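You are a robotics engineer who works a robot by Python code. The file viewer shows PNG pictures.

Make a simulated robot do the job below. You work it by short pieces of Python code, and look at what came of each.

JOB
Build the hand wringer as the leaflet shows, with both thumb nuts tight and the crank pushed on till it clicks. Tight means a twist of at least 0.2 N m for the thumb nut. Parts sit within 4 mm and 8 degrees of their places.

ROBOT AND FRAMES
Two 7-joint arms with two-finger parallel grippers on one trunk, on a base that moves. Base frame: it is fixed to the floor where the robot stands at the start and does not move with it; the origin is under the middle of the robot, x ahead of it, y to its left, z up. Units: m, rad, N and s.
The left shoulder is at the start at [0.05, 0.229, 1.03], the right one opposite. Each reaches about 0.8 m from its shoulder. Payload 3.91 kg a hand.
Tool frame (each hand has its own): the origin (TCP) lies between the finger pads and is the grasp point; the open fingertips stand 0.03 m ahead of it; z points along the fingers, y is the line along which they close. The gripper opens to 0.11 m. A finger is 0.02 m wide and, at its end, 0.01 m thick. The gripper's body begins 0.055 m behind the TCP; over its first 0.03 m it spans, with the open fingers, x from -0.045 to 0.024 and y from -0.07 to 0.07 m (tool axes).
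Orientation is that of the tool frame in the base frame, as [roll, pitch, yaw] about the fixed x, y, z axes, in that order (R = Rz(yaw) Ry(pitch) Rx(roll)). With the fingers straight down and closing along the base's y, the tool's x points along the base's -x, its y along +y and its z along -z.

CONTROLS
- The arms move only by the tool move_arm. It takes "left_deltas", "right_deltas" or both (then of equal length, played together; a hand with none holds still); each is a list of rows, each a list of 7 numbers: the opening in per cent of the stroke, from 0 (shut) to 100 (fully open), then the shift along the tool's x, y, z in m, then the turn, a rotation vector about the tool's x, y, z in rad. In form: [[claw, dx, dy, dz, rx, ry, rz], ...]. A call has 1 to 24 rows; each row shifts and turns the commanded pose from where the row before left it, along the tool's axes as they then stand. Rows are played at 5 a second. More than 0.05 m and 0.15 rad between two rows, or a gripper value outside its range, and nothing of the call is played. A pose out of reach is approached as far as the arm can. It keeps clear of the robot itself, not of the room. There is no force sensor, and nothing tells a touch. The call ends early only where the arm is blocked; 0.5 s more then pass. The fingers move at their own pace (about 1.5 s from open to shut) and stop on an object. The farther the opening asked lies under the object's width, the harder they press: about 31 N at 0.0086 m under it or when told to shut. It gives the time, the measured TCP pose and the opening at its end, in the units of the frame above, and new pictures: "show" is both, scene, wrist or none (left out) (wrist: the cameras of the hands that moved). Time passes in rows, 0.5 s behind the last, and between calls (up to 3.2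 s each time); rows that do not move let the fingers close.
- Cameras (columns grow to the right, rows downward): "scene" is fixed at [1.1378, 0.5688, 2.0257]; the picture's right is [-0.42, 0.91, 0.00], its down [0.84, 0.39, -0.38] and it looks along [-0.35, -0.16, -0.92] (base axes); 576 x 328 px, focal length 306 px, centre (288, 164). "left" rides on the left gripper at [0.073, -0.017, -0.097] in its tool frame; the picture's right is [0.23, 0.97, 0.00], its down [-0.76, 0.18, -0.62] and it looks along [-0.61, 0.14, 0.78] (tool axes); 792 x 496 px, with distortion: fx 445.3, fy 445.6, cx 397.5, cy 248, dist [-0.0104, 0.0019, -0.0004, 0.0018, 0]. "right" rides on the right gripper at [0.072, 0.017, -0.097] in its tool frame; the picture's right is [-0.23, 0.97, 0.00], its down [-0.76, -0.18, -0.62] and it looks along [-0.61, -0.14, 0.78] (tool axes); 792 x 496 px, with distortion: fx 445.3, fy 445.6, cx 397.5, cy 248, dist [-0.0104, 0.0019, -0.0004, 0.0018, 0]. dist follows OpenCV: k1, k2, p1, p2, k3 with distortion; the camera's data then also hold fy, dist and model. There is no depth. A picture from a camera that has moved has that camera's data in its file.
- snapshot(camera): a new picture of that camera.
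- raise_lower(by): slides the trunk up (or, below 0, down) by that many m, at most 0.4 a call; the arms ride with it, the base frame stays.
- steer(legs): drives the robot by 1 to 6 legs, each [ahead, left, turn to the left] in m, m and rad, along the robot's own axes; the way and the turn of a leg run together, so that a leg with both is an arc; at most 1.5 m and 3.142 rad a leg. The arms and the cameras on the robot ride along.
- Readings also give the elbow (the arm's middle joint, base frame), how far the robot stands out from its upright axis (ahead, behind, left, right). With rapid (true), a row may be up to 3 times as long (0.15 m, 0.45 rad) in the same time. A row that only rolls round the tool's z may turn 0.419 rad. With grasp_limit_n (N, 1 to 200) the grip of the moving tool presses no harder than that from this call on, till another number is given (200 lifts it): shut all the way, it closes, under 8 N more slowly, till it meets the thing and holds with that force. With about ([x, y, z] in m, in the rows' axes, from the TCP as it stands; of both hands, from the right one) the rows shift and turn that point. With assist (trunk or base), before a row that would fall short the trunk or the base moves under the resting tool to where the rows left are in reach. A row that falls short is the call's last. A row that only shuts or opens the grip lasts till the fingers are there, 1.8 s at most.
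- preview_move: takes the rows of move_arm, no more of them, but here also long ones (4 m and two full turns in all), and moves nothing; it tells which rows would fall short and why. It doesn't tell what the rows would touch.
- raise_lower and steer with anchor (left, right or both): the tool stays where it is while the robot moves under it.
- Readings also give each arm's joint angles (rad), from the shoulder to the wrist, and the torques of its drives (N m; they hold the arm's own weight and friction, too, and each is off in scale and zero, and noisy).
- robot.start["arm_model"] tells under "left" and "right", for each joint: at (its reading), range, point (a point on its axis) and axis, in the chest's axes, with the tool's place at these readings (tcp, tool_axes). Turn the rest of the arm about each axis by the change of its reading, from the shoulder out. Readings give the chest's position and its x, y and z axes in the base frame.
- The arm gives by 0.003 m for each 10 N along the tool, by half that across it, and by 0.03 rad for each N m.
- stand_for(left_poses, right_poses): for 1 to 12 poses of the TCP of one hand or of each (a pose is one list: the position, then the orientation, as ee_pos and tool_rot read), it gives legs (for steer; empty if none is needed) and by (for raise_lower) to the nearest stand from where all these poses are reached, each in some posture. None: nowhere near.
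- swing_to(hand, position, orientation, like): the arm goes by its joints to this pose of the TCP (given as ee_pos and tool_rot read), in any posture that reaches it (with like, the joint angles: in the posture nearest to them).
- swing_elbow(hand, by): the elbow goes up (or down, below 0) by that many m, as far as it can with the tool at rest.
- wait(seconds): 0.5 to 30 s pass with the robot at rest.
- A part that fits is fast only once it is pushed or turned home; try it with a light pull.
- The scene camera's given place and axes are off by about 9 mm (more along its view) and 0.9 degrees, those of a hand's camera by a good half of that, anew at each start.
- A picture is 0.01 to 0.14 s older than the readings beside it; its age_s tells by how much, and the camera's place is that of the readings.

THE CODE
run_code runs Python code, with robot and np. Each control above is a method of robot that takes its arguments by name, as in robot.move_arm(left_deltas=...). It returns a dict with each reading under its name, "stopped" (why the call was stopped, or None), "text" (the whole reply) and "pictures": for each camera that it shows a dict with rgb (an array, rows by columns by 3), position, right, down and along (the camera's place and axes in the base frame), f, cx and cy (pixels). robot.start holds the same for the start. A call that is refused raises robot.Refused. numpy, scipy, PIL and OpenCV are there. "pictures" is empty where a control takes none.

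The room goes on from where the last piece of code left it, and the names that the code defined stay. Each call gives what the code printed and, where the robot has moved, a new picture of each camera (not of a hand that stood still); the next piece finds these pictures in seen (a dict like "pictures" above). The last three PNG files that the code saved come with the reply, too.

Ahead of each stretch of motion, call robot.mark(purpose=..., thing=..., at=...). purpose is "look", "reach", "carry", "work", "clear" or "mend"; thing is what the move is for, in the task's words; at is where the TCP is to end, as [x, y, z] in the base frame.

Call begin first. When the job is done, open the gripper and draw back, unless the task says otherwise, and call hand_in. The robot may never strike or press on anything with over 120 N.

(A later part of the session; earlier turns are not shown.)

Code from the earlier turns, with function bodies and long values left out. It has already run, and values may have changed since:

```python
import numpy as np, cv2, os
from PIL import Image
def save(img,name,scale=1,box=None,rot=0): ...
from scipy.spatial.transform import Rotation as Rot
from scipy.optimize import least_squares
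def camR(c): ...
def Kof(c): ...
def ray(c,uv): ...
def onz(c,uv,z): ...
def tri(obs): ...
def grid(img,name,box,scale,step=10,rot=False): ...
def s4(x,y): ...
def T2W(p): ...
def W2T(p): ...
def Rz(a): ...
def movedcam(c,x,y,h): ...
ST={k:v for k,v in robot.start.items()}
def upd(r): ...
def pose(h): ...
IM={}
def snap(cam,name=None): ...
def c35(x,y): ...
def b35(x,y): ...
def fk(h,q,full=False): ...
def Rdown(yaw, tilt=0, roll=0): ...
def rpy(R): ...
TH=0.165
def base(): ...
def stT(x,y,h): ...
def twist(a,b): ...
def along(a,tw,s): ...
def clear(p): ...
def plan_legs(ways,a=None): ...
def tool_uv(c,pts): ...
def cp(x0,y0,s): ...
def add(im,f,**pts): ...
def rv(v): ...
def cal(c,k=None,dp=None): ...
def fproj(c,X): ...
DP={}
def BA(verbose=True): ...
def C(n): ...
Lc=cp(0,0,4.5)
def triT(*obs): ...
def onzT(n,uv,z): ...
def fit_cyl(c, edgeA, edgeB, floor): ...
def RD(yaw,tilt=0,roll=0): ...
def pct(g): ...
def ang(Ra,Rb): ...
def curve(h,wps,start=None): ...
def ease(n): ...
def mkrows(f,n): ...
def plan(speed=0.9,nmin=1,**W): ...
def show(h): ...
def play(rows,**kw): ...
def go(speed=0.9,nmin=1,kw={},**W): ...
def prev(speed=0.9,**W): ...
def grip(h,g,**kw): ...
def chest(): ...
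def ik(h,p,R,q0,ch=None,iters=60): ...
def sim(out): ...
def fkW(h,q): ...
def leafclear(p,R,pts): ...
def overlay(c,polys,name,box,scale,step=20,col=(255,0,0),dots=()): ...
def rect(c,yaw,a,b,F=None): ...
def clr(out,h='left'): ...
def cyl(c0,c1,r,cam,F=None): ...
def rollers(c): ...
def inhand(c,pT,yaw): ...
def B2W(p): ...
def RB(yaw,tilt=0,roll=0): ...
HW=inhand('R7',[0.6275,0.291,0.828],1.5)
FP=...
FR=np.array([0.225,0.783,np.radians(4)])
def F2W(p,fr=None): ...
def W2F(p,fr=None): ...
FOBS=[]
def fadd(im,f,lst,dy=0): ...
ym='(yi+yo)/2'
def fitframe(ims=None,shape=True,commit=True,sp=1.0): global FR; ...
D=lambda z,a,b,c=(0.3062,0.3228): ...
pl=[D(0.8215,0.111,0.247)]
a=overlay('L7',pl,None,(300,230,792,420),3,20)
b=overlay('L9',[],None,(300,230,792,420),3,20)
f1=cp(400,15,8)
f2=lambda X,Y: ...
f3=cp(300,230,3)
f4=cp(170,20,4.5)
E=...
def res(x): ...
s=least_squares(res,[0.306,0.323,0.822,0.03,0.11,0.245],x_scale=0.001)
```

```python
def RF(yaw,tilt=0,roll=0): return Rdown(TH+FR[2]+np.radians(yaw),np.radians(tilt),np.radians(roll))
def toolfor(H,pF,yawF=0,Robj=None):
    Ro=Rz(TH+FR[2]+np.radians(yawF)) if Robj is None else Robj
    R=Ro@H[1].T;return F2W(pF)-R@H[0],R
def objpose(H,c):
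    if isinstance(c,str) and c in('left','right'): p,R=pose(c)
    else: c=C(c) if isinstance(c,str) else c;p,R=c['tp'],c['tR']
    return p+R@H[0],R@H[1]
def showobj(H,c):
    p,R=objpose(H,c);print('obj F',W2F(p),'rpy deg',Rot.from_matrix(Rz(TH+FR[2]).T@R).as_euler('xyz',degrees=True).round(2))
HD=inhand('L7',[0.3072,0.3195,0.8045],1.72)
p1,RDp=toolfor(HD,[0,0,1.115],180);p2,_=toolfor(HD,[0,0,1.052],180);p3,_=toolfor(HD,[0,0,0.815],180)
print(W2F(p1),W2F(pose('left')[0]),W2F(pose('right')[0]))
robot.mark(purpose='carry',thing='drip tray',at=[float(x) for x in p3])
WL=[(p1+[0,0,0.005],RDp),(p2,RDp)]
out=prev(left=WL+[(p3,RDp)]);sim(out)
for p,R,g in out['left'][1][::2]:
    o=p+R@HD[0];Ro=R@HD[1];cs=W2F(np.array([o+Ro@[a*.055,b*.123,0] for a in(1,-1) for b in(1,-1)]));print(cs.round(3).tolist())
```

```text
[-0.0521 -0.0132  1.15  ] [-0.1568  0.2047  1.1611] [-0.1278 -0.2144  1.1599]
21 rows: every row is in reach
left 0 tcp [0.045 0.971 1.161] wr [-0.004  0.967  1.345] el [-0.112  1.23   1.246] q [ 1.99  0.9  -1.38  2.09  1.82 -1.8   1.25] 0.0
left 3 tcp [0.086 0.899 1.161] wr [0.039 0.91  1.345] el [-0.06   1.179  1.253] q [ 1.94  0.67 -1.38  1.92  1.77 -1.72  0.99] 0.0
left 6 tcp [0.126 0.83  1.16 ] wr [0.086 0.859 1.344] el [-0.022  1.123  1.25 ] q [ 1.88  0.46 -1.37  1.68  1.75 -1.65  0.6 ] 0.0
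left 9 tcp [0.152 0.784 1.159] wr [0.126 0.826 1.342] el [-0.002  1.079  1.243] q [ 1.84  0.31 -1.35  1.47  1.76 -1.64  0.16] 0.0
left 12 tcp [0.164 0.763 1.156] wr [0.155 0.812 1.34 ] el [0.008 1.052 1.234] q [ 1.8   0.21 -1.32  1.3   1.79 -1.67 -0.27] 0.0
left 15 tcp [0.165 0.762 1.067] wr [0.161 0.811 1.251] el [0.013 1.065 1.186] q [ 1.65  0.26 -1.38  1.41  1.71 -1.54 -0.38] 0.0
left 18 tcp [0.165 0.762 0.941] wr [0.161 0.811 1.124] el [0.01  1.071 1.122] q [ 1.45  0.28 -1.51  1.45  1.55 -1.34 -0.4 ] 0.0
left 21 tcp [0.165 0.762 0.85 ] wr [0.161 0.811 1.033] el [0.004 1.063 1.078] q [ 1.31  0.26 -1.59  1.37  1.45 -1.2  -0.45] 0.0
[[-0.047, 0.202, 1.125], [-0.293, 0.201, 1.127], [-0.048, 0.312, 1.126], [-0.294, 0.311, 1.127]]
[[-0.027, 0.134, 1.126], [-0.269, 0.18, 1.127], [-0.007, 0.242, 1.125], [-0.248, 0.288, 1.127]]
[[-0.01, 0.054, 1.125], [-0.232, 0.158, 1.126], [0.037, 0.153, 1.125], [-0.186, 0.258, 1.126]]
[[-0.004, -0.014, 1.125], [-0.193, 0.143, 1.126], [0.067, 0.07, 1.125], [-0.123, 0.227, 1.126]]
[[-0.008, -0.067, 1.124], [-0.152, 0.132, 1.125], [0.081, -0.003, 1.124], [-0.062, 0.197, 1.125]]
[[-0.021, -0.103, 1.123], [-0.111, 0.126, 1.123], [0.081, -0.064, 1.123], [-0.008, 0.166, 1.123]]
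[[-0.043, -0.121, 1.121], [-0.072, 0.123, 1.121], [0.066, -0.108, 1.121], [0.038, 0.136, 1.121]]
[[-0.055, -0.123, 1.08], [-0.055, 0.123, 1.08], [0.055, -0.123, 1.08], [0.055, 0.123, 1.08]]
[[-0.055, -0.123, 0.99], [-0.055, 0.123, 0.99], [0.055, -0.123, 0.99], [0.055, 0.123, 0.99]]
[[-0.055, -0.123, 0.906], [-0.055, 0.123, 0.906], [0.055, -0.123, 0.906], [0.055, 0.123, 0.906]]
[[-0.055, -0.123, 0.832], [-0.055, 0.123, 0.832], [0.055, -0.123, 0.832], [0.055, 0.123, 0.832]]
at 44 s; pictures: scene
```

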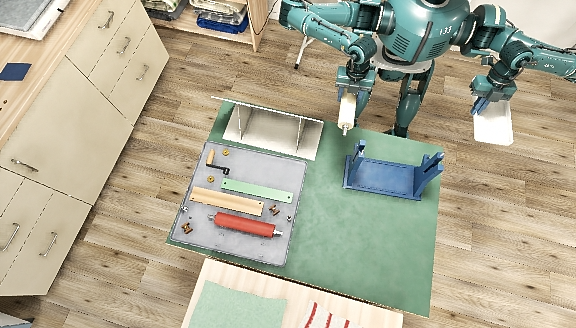

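```python
r=go(left=WL);showobj(HD,'left')
L10=snap('left','L10');R10=snap('right','R10');S10=snap('scene','S10')
def framewire():
    p=FP;W=[]
    for s in(1,-1):
        for y in(p['yi'],p['yo']):
            W.append(F2W([[x,s*y,z] for x,z in((-p['xs'],p['zt']),(-p['xp'],p['zt']),(-p['xp'],p['zl']),(-p['xl'],p['zl']))]))
            W.append(F2W([[x,s*y,z] for x,z in((p['xs'],p['zt']),(p['xp'],p['zt']),(p['xp'],p['zl']))]))
            W.append(F2W([[-p['xf'],s*y,p['zb']],[p['xf'],s*y,p['zb']]]))
        for x,z in((-p['xs'],p['zt']),(-p['xp'],p['zt']),(p['xs'],p['zt']),(p['xp'],p['zt']),(-p['xp'],p['zl']),(-p['xl'],p['zl'])):
            W.append(F2W([[x,s*p['yi'],z],[x,s*p['yo'],z]]))
        y=s*(p['yi']+p['yo'])/2
        W.append(F2W([[-p['xpin'],y,p['zl']],[-p['xpin'],y,p['zpin']]]));W.append(F2W([[-s*p['xst'],y,p['zt']],[-s*p['xst'],y,p['zst']]]))
        W.append(F2W([[s*p['xr'],-p['yr'],p['zb']],[s*p['xr'],p['yr'],p['zb']]]))
    return W
def boxw(po,a,b,zs):
    p,R=po;return [np.array([p+R@[sx*a/2,sy*b/2,z] for sx,sy in((1,1),(1,-1),(-1,-1),(-1,1),(1,1))]) for z in zs]
dw=boxw(objpose(HD,'L10'),0.110,0.2446,(0,0.02))
overlay('R10',framewire()+dw,'a.png',(470,0,792,320),4.5)
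overlay('L10',framewire()+dw,'b.png',(0,0,792,420),2)
overlay('S10',framewire()+dw,'c.png',(335,110,475,210),10,10)
```

```text
left T [0.1652 0.7619 1.085 ] z [ 0.019 -0.262 -0.965] x [-0.071  0.962 -0.263] gap 0.0026 elbowT [0.012 1.062 1.195] q [1.674, 0.244, -1.356, 1.388, 1.726, -1.578, -0.375] tq [14.44, 0.5, 6.65, -0.22, 0.06, 0.49, -0.05]
obj F [-0.0001 -0.      1.0499] rpy deg [  0.13  -0.12 179.99]
at 47 s; pictures: scene, left, a.png, b.png, c.png
```

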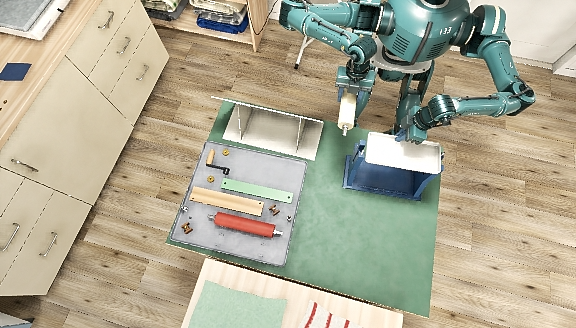

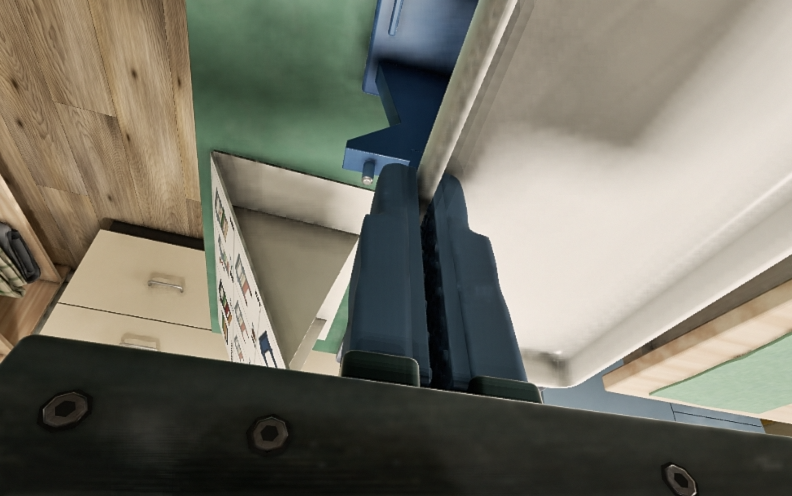

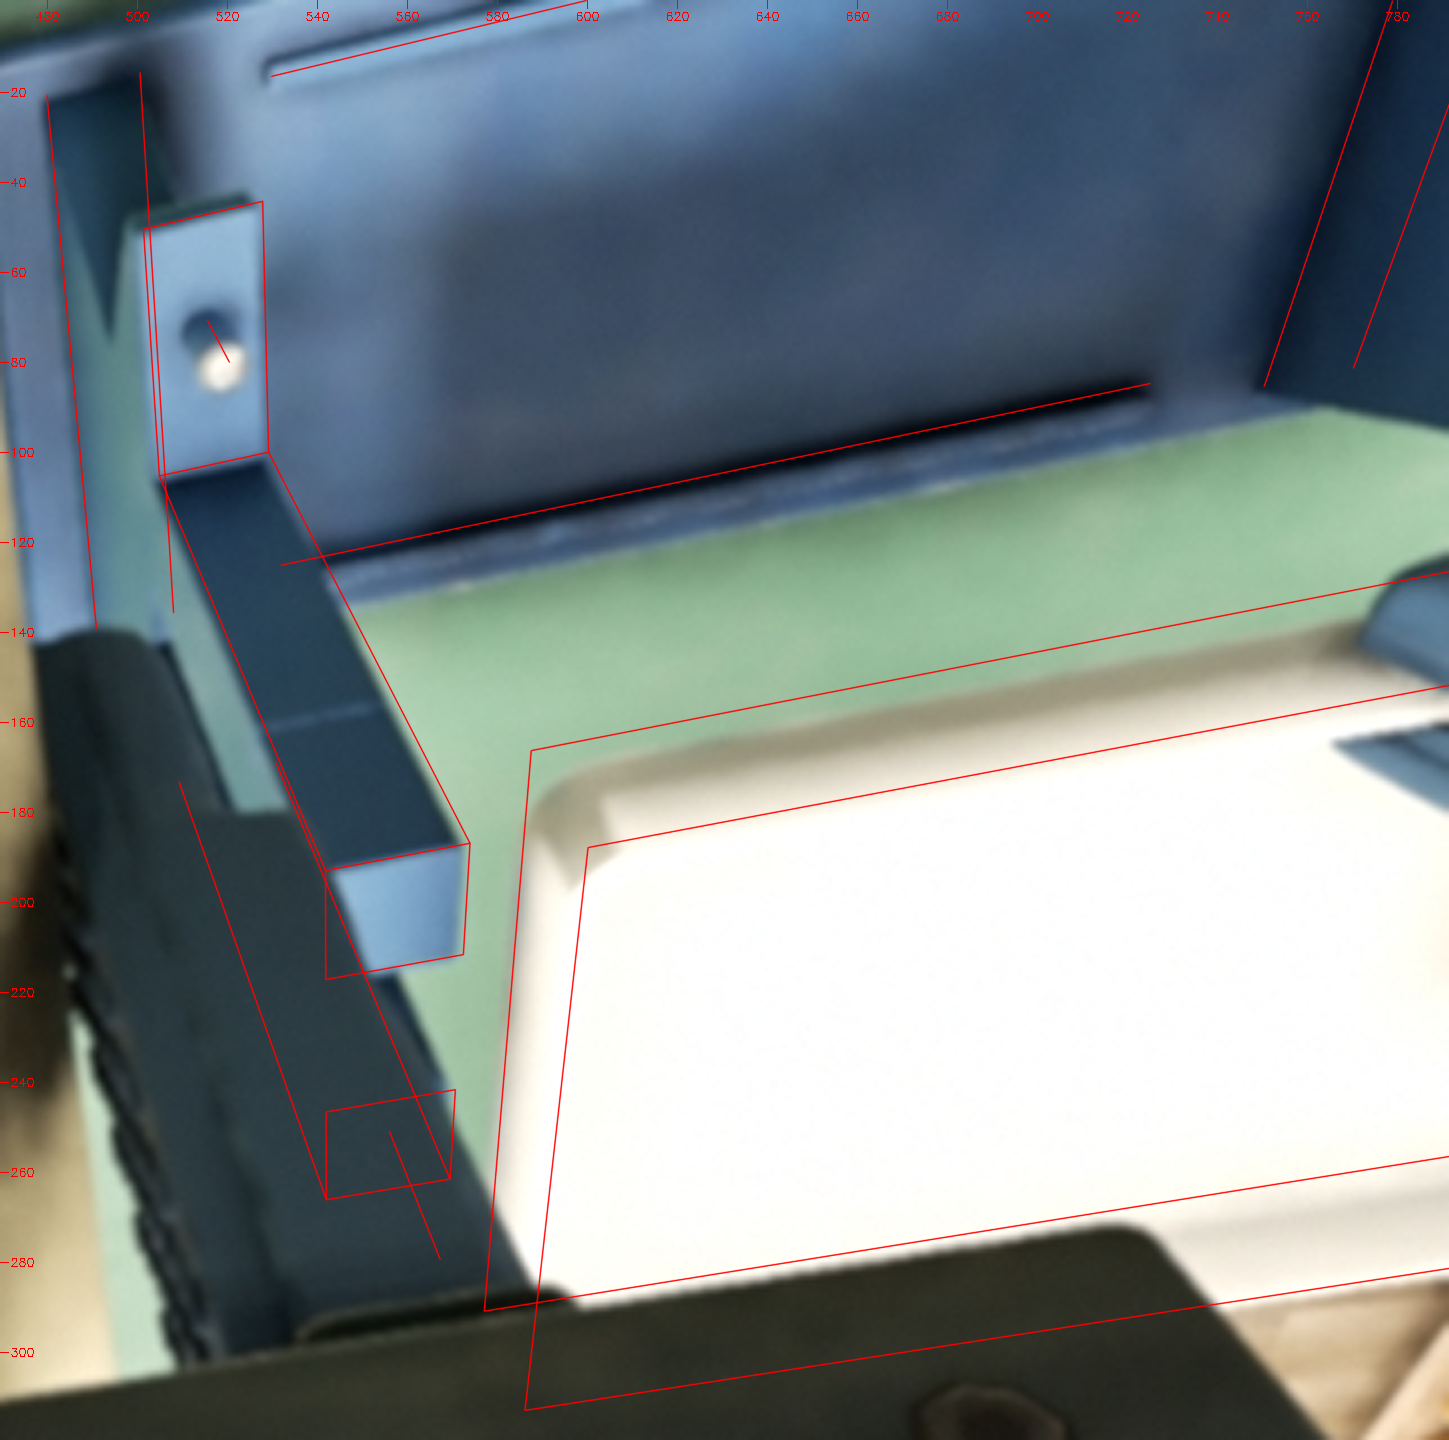

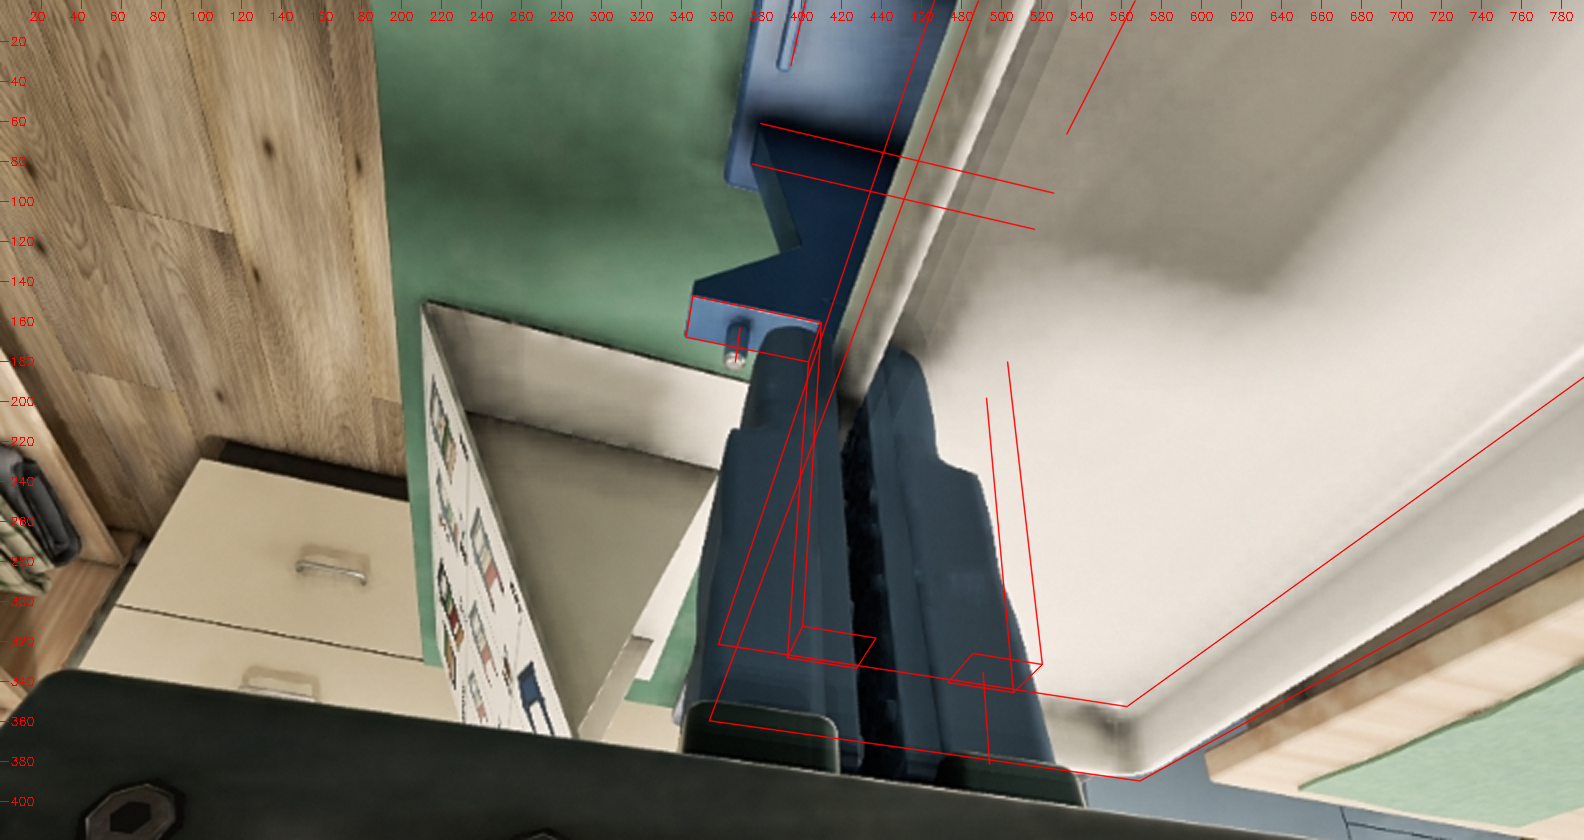

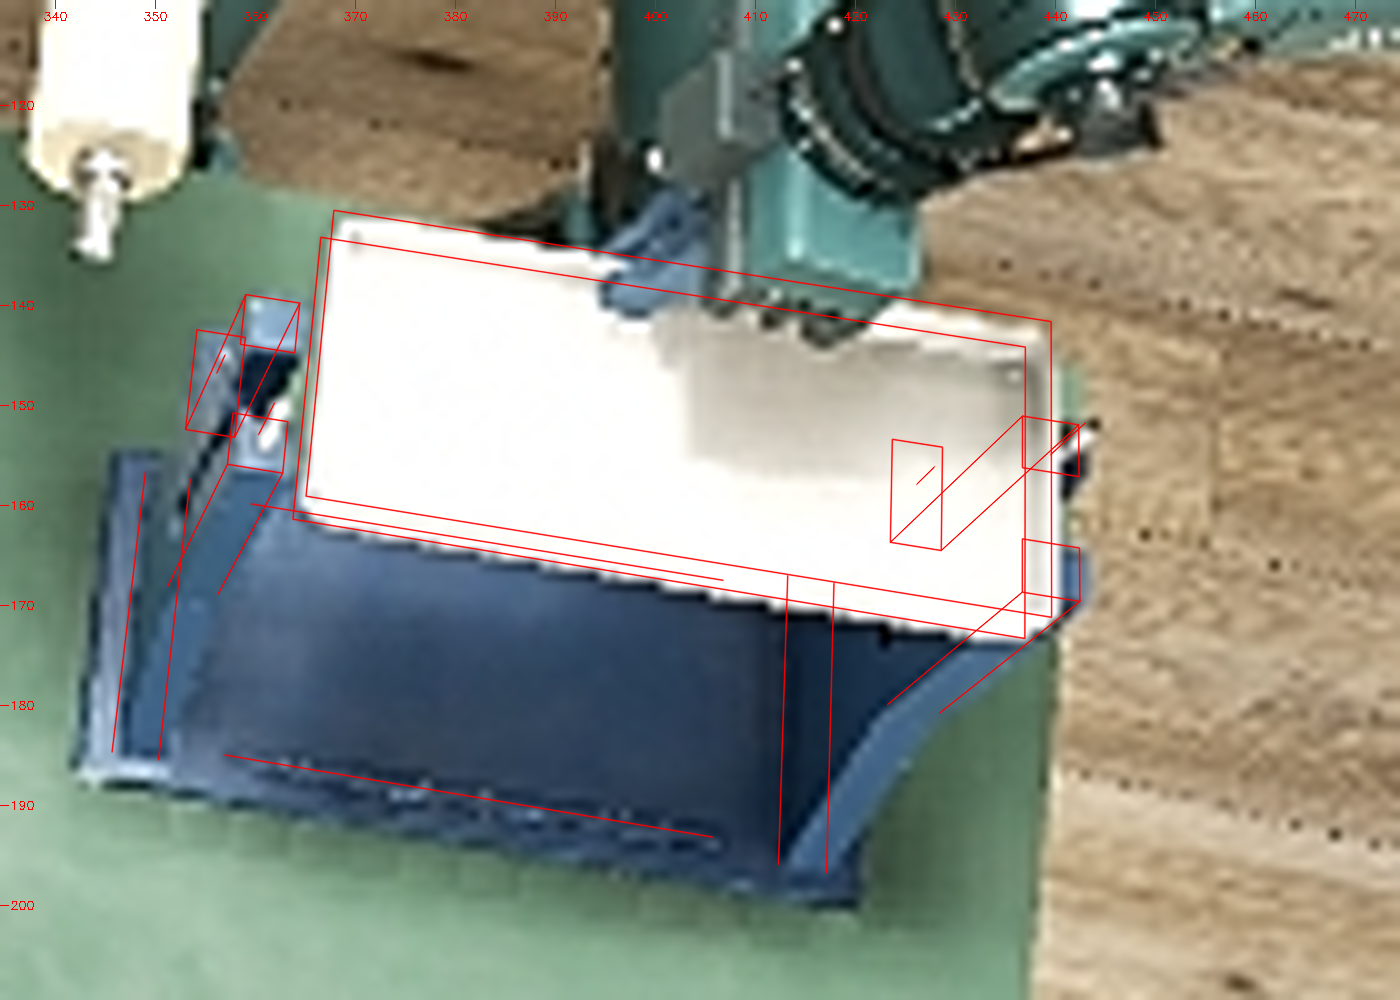

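```python
p3,_=toolfor(HD,[0,0,0.835],180);p4,_=toolfor(HD,[0,0,0.8172],180)
r=go(0.55,left=[(p3,RDp),(p4,RDp)]);showobj(HD,'left')
L11=snap('left','L11');R11=snap('right','R11')
dw=boxw(objpose(HD,'L11'),0.110,0.2446,(0,0.02))
overlay('R11',framewire()+dw,'a.png',(470,0,792,200),4.5)
```

```text
left T [0.1663 0.7621 0.8554] z [ 0.03  -0.26  -0.965] x [-0.067  0.963 -0.261] gap 0.0026 elbowT [0.005 1.067 1.081] q [1.306, 0.257, -1.583, 1.377, 1.433, -1.199, -0.438] tq [13.3, -1.05, 5.75, 0.67, 0.12, 0.41, -0.02]
obj F [0.0015 0.0001 0.8209] rpy deg [  0.02   0.56 179.95]
at 50 s; pictures: scene, left, a.png
```

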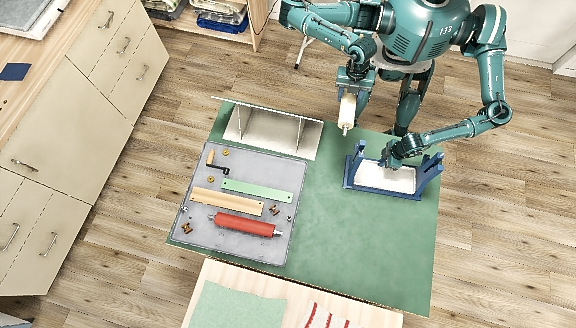

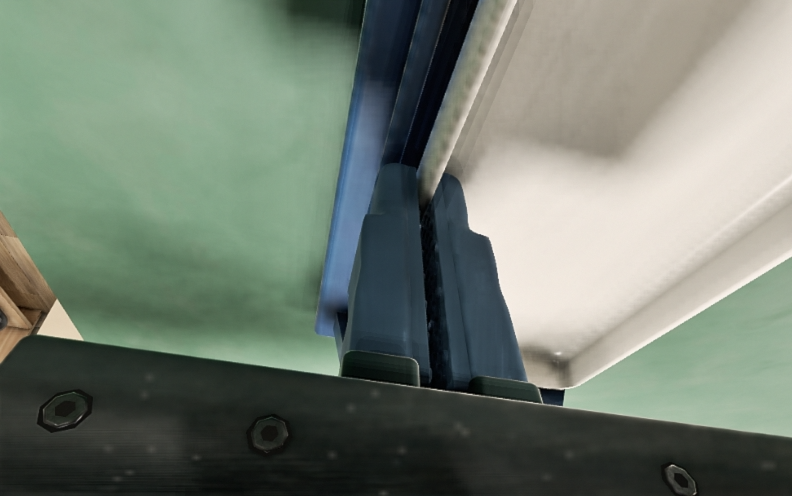

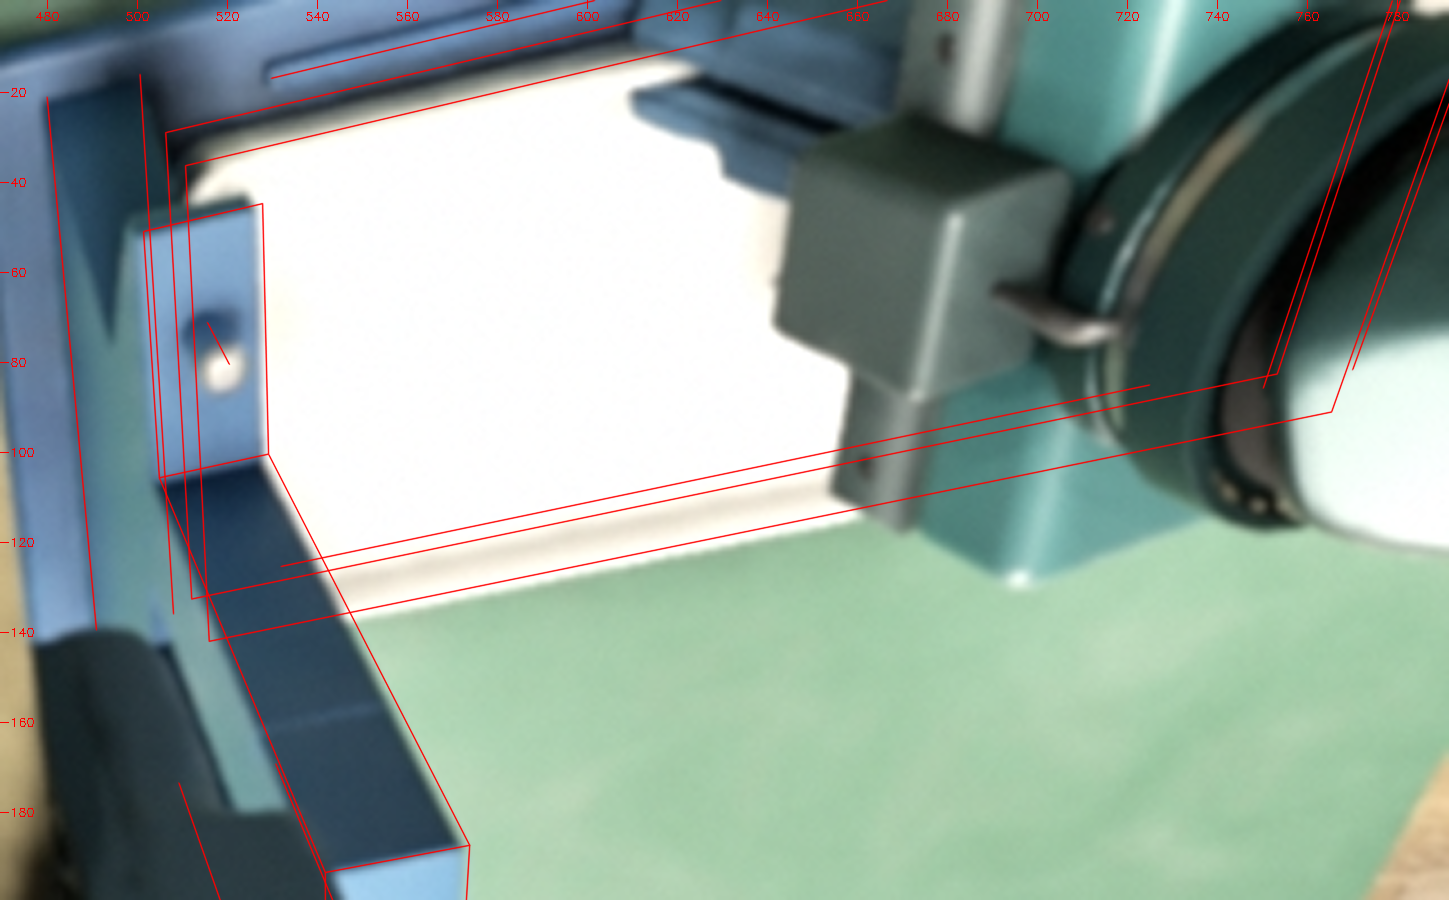

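```python
ribs=[F2W([[-x,-FP['yr'],z],[-x,FP['yr'],z]]) for x,z in((FP['xr'],FP['zb']),(FP['xr'],FP['zb']+.004),(FP['xro'],FP['zb']+.004))]+[F2W([[-0.07,-.157,FP['zb']],[-0.07,.1,FP['zb']]])]
overlay('L11',ribs+dw,'a.png',(280,0,620,400),3.5)
print(ST['chest position'])
```

```text
[0.0523, 0.624, 1.161]
at 50 s; pictures: a.png
```

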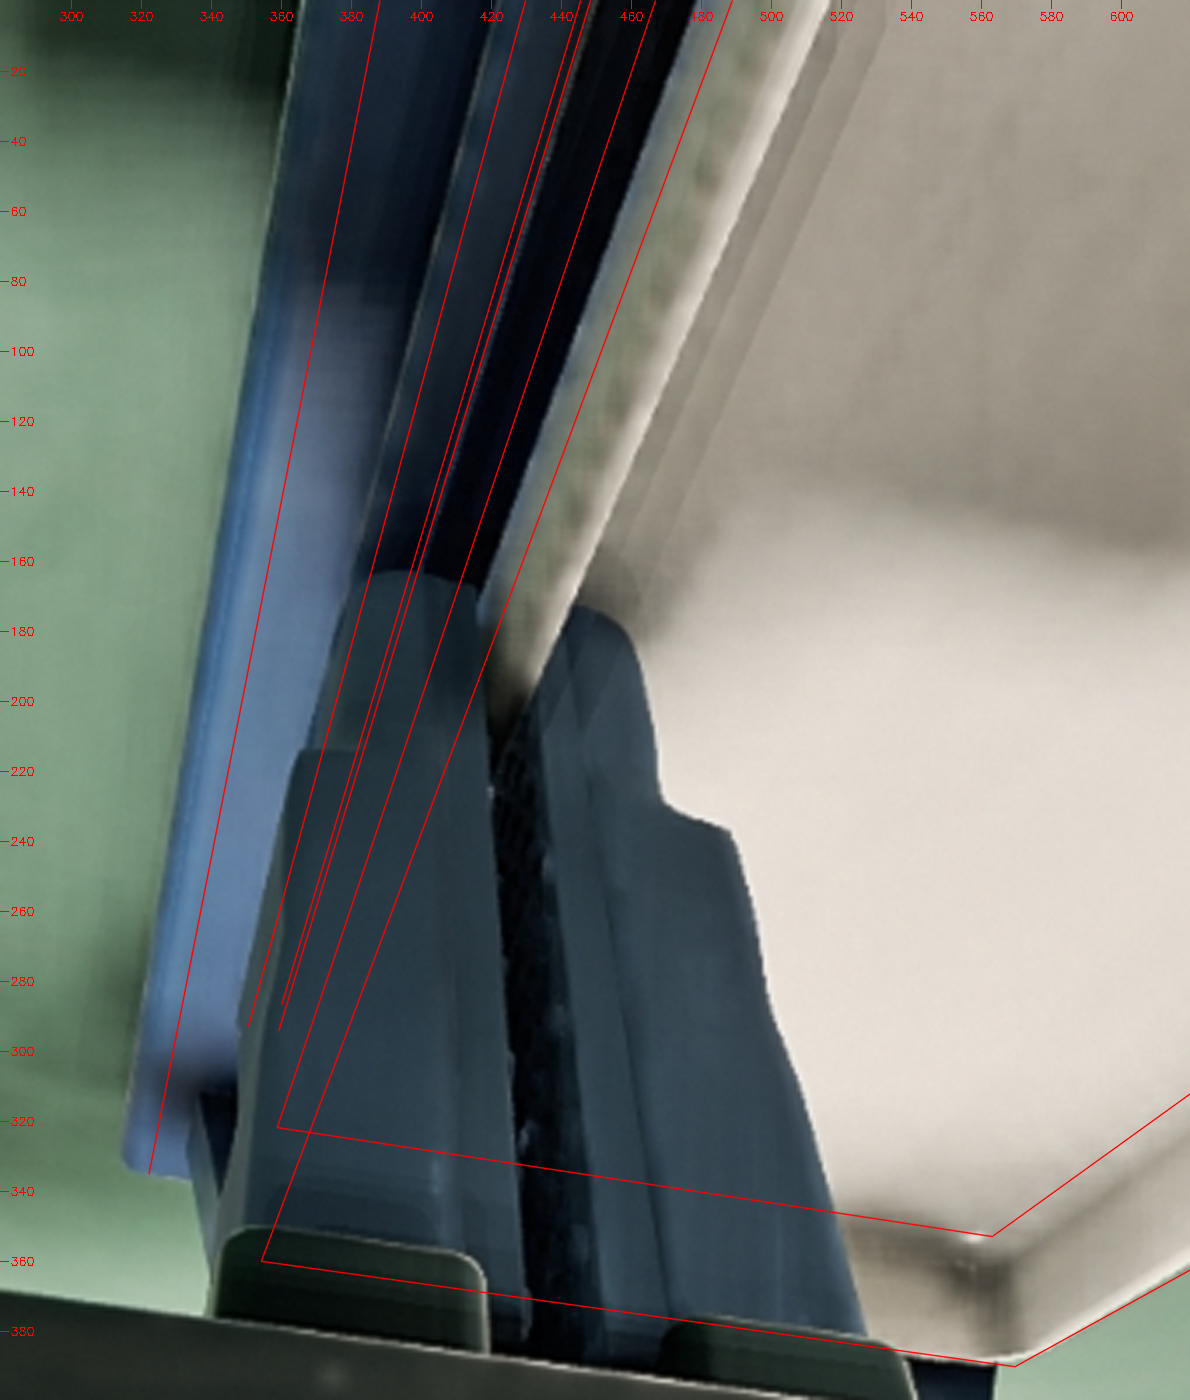

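```python
def dF(v): return Rz(TH+FR[2])@np.array(v,float)
p,R=pose('left')
r=go(0.5,nmin=3,left=[(p+dF([-0.003,0,-0.001]),R),(p+dF([-0.003,0,-0.004]),R)]);showobj(HD,'left')
robot.mark(purpose='clear',thing='drip tray',at=[float(x) for x in F2W([-0.16,0.22,1.15])])
grip('left',pct(0.014))
L12=snap('left','L12');R12=snap('right','R12')
overlay('R12',framewire()+[F2W(rect([0,0,FP['zb']+0.02],0,0.11,0.2446,lambda x:x))],'a.png',(470,0,792,200),4.5)
```

```text
left T [0.1621 0.7634 0.8515] z [ 0.023 -0.259 -0.966] x [-0.072  0.963 -0.26 ] gap 0.0026 elbowT [0.001 1.066 1.077] q [1.3, 0.26, -1.583, 1.384, 1.435, -1.201, -0.436] tq [12.06, -0.51, 5.38, 1.4, -0.07, 0.65, -0.02]
obj F [-0.003   0.0019  0.8166] rpy deg [  -0.04    0.11 -179.89]
left T [0.1637 0.7626 0.8534] z [ 0.025 -0.259 -0.966] x [-0.07   0.963 -0.26 ] gap 0.0131 elbowT [0.004 1.064 1.076] q [1.3, 0.257, -1.583, 1.375, 1.435, -1.201, -0.44] tq [10.66, -1.29, 4.22, 1.78, 0.52, 0.28, 0.03]
at 51 s; pictures: scene, left, a.png
```

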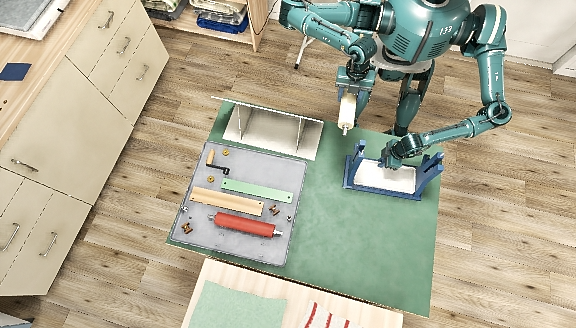

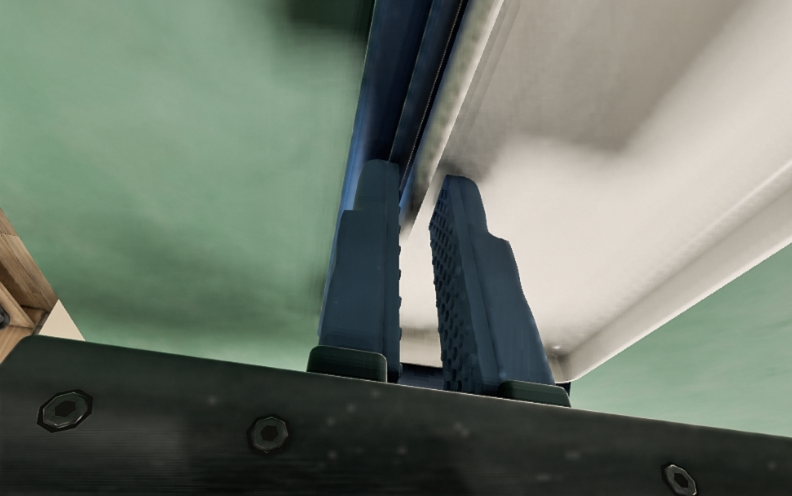

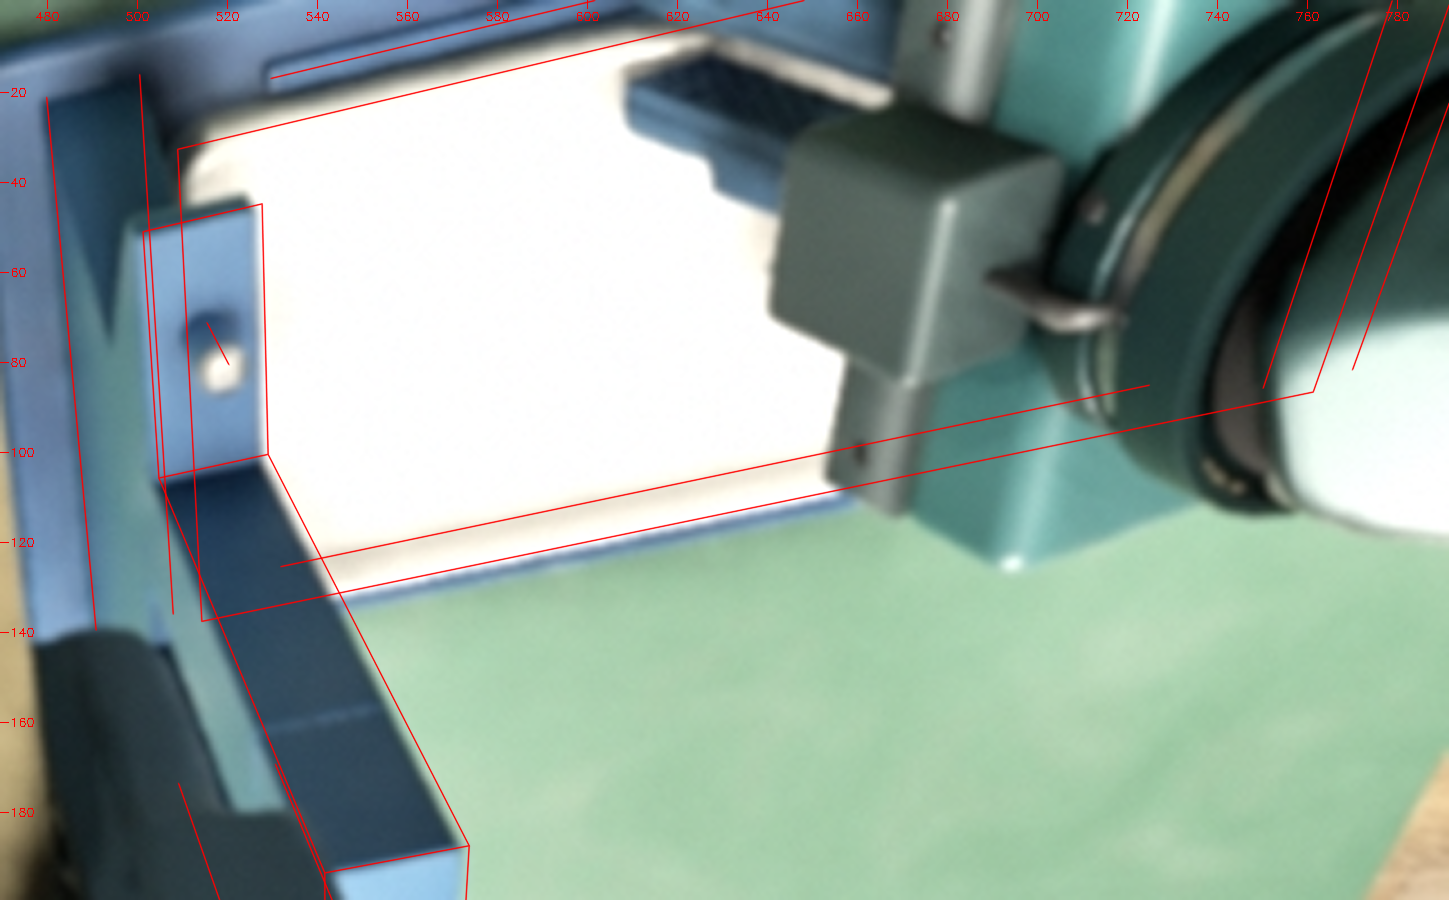

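```python
p,R=pose('left')
WL=[(p+[0,0,0.05],R,None),(F2W([-0.15,0.02,1.02]),RF(-70,15),30),(F2W([-0.17,0.14,1.13]),RF(-40,12),70),(F2W([-0.135,0.215,1.16]),RF(-20,10),100)]
q1,RWp=toolfor(HW,[0,0,1.135]);q2,_=toolfor(HW,[0,0,1.058]);q3,_=toolfor(HW,[0,0,0.92])
r=go(left=WL)
robot.mark(purpose='carry',thing='cream roller',at=[float(x) for x in q3])
WR=[(q1,RWp),(q2,RWp)]
out=prev(right=WR+[(q3,RWp)]);sim(out);print(clr(out,'right'))
for p,R,g in out['right'][1][::2]:
    o=p+R@HW[0];Ro=R@HW[1];print(W2F(np.array([o+Ro@[0,b,0] for b in(.152,-.18)])).round(3).tolist())
```

```text
left T [0.0655 0.9842 1.1584] z [ 0.165 -0.043 -0.985] x [-0.949  0.266 -0.17 ] gap 0.1093 elbowT [-0.1    1.232  1.223] q [1.866, 0.899, -1.283, 1.969, 1.831, -1.848, 0.806] tq [10.09, -1.73, 4.58, -1.78, -0.16, 0.21, 0.02]
20 rows: every row is in reach
right 0 tcp [0.105 0.556 1.16 ] wr [0.088 0.555 1.349] el [-0.077  0.314  1.278] q [ 2.19  0.89 -1.72  1.85  1.96 -1.73  0.95] 0.0
right 3 tcp [0.141 0.629 1.16 ] wr [0.125 0.623 1.349] el [-0.03   0.373  1.289] q [ 2.11  0.65 -1.69  1.66  1.95 -1.68  0.7 ] 0.0
right 6 tcp [0.176 0.7   1.158] wr [0.163 0.689 1.348] el [0.005 0.441 1.287] q [ 2.03  0.41 -1.65  1.4   1.94 -1.66  0.33] 0.0
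right 9 tcp [0.201 0.749 1.156] wr [0.193 0.734 1.345] el [0.022 0.497 1.278] q [ 1.98  0.23 -1.61  1.16  1.92 -1.68 -0.07] 0.0
right 12 tcp [0.214 0.776 1.151] wr [0.212 0.759 1.34 ] el [0.028 0.533 1.269] q [ 1.94  0.11 -1.58  0.98  1.9  -1.71 -0.48] 0.0
right 15 tcp [0.217 0.78  1.103] wr [0.218 0.763 1.292] el [0.036 0.529 1.244] q [ 1.85  0.13 -1.6   1.04  1.86 -1.65 -0.66] 0.0
right 18 tcp [0.217 0.78  0.978] wr [0.218 0.763 1.167] el [0.047 0.517 1.184] q [ 1.66  0.17 -1.7   1.15  1.75 -1.43 -0.62] 0.0
right 20 tcp [0.217 0.78  0.933] wr [0.218 0.763 1.122] el [0.048 0.519 1.161] q [ 1.59  0.16 -1.73  1.15  1.71 -1.36 -0.63] 0.0
[0.088 0.083 0.088 0.106 0.131 0.159 0.187 0.212 0.209 0.207 0.204 0.201 0.2   0.198 0.195 0.174 0.152 0.131 0.113 0.1   0.094]
[[0.023, -0.214, 1.148], [-0.309, -0.213, 1.147]]
[[0.047, -0.144, 1.147], [-0.28, -0.202, 1.147]]
[[0.067, -0.058, 1.147], [-0.237, -0.192, 1.147]]
[[0.074, 0.016, 1.146], [-0.19, -0.186, 1.146]]
[[0.069, 0.075, 1.144], [-0.14, -0.183, 1.144]]
[[0.054, 0.119, 1.142], [-0.089, -0.181, 1.142]]
[[0.028, 0.145, 1.139], [-0.039, -0.18, 1.139]]
[[-0.0, 0.152, 1.132], [-0.0, -0.18, 1.132]]
[[-0.0, 0.152, 1.045], [-0.0, -0.18, 1.045]]
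[[-0.0, 0.152, 0.966], [-0.0, -0.18, 0.966]]
[[-0.0, 0.152, 0.92], [-0.0, -0.18, 0.92]]
at 54 s; pictures: scene, left
```

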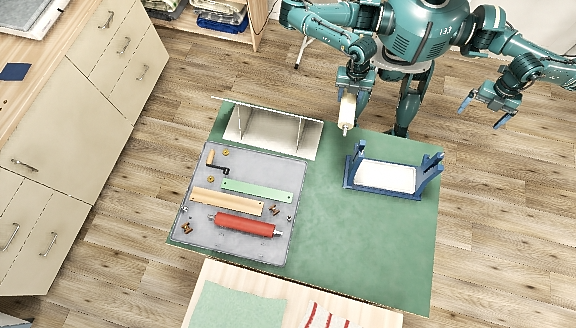

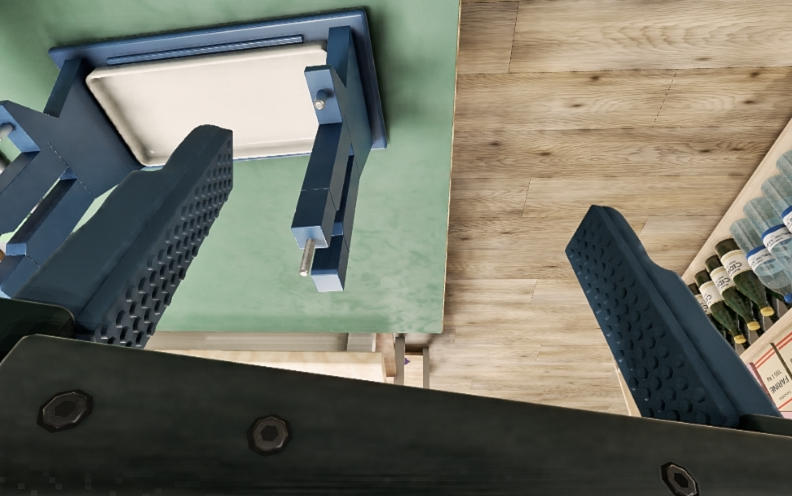

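```python
L13=snap('left','L13')
r=go(right=WR);showobj(HW,'right')
L14=snap('left','L14');R14=snap('right','R14');S14=snap('scene','S14')
def rollerw(H,cam,im,long=False):
    o,Ro=objpose(H,im);F=lambda v:o+Ro@np.array(v,float)
    return cyl([0,-.116,0],[0,.116,0],.025,cam,F)+cyl([0,.116,0],[0,.152,0],.005,cam,F)+cyl([0,-.116,0],[0,-.18 if long else -.152,0],.005,cam,F)
overlay('L13',framewire(),'a.png',(0,0,420,320),3.6)
overlay('L14',framewire()+rollerw(HW,C('L14'),'R14',True),'b.png',(200,180,400,360),7,10)
overlay('R14',framewire(),'c.png',(0,0,792,400),2)
```

```text
right T [0.2151 0.7818 1.0705] z [-0.01   0.092 -0.996] x [ 0.072 -0.993 -0.093] gap 0.0494 elbowT [0.04  0.524 1.224] q [1.789, 0.145, -1.6, 1.093, 1.817, -1.6, -0.634] tq [20.09, 1.11, 6.86, -1.05, 0.15, 0.02, 0.0]
obj F [-0.0014  0.0016  1.058 ] rpy deg [ 0.23  0.17 -0.13]
at 58 s; pictures: scene, right, a.png, b.png, c.png
```

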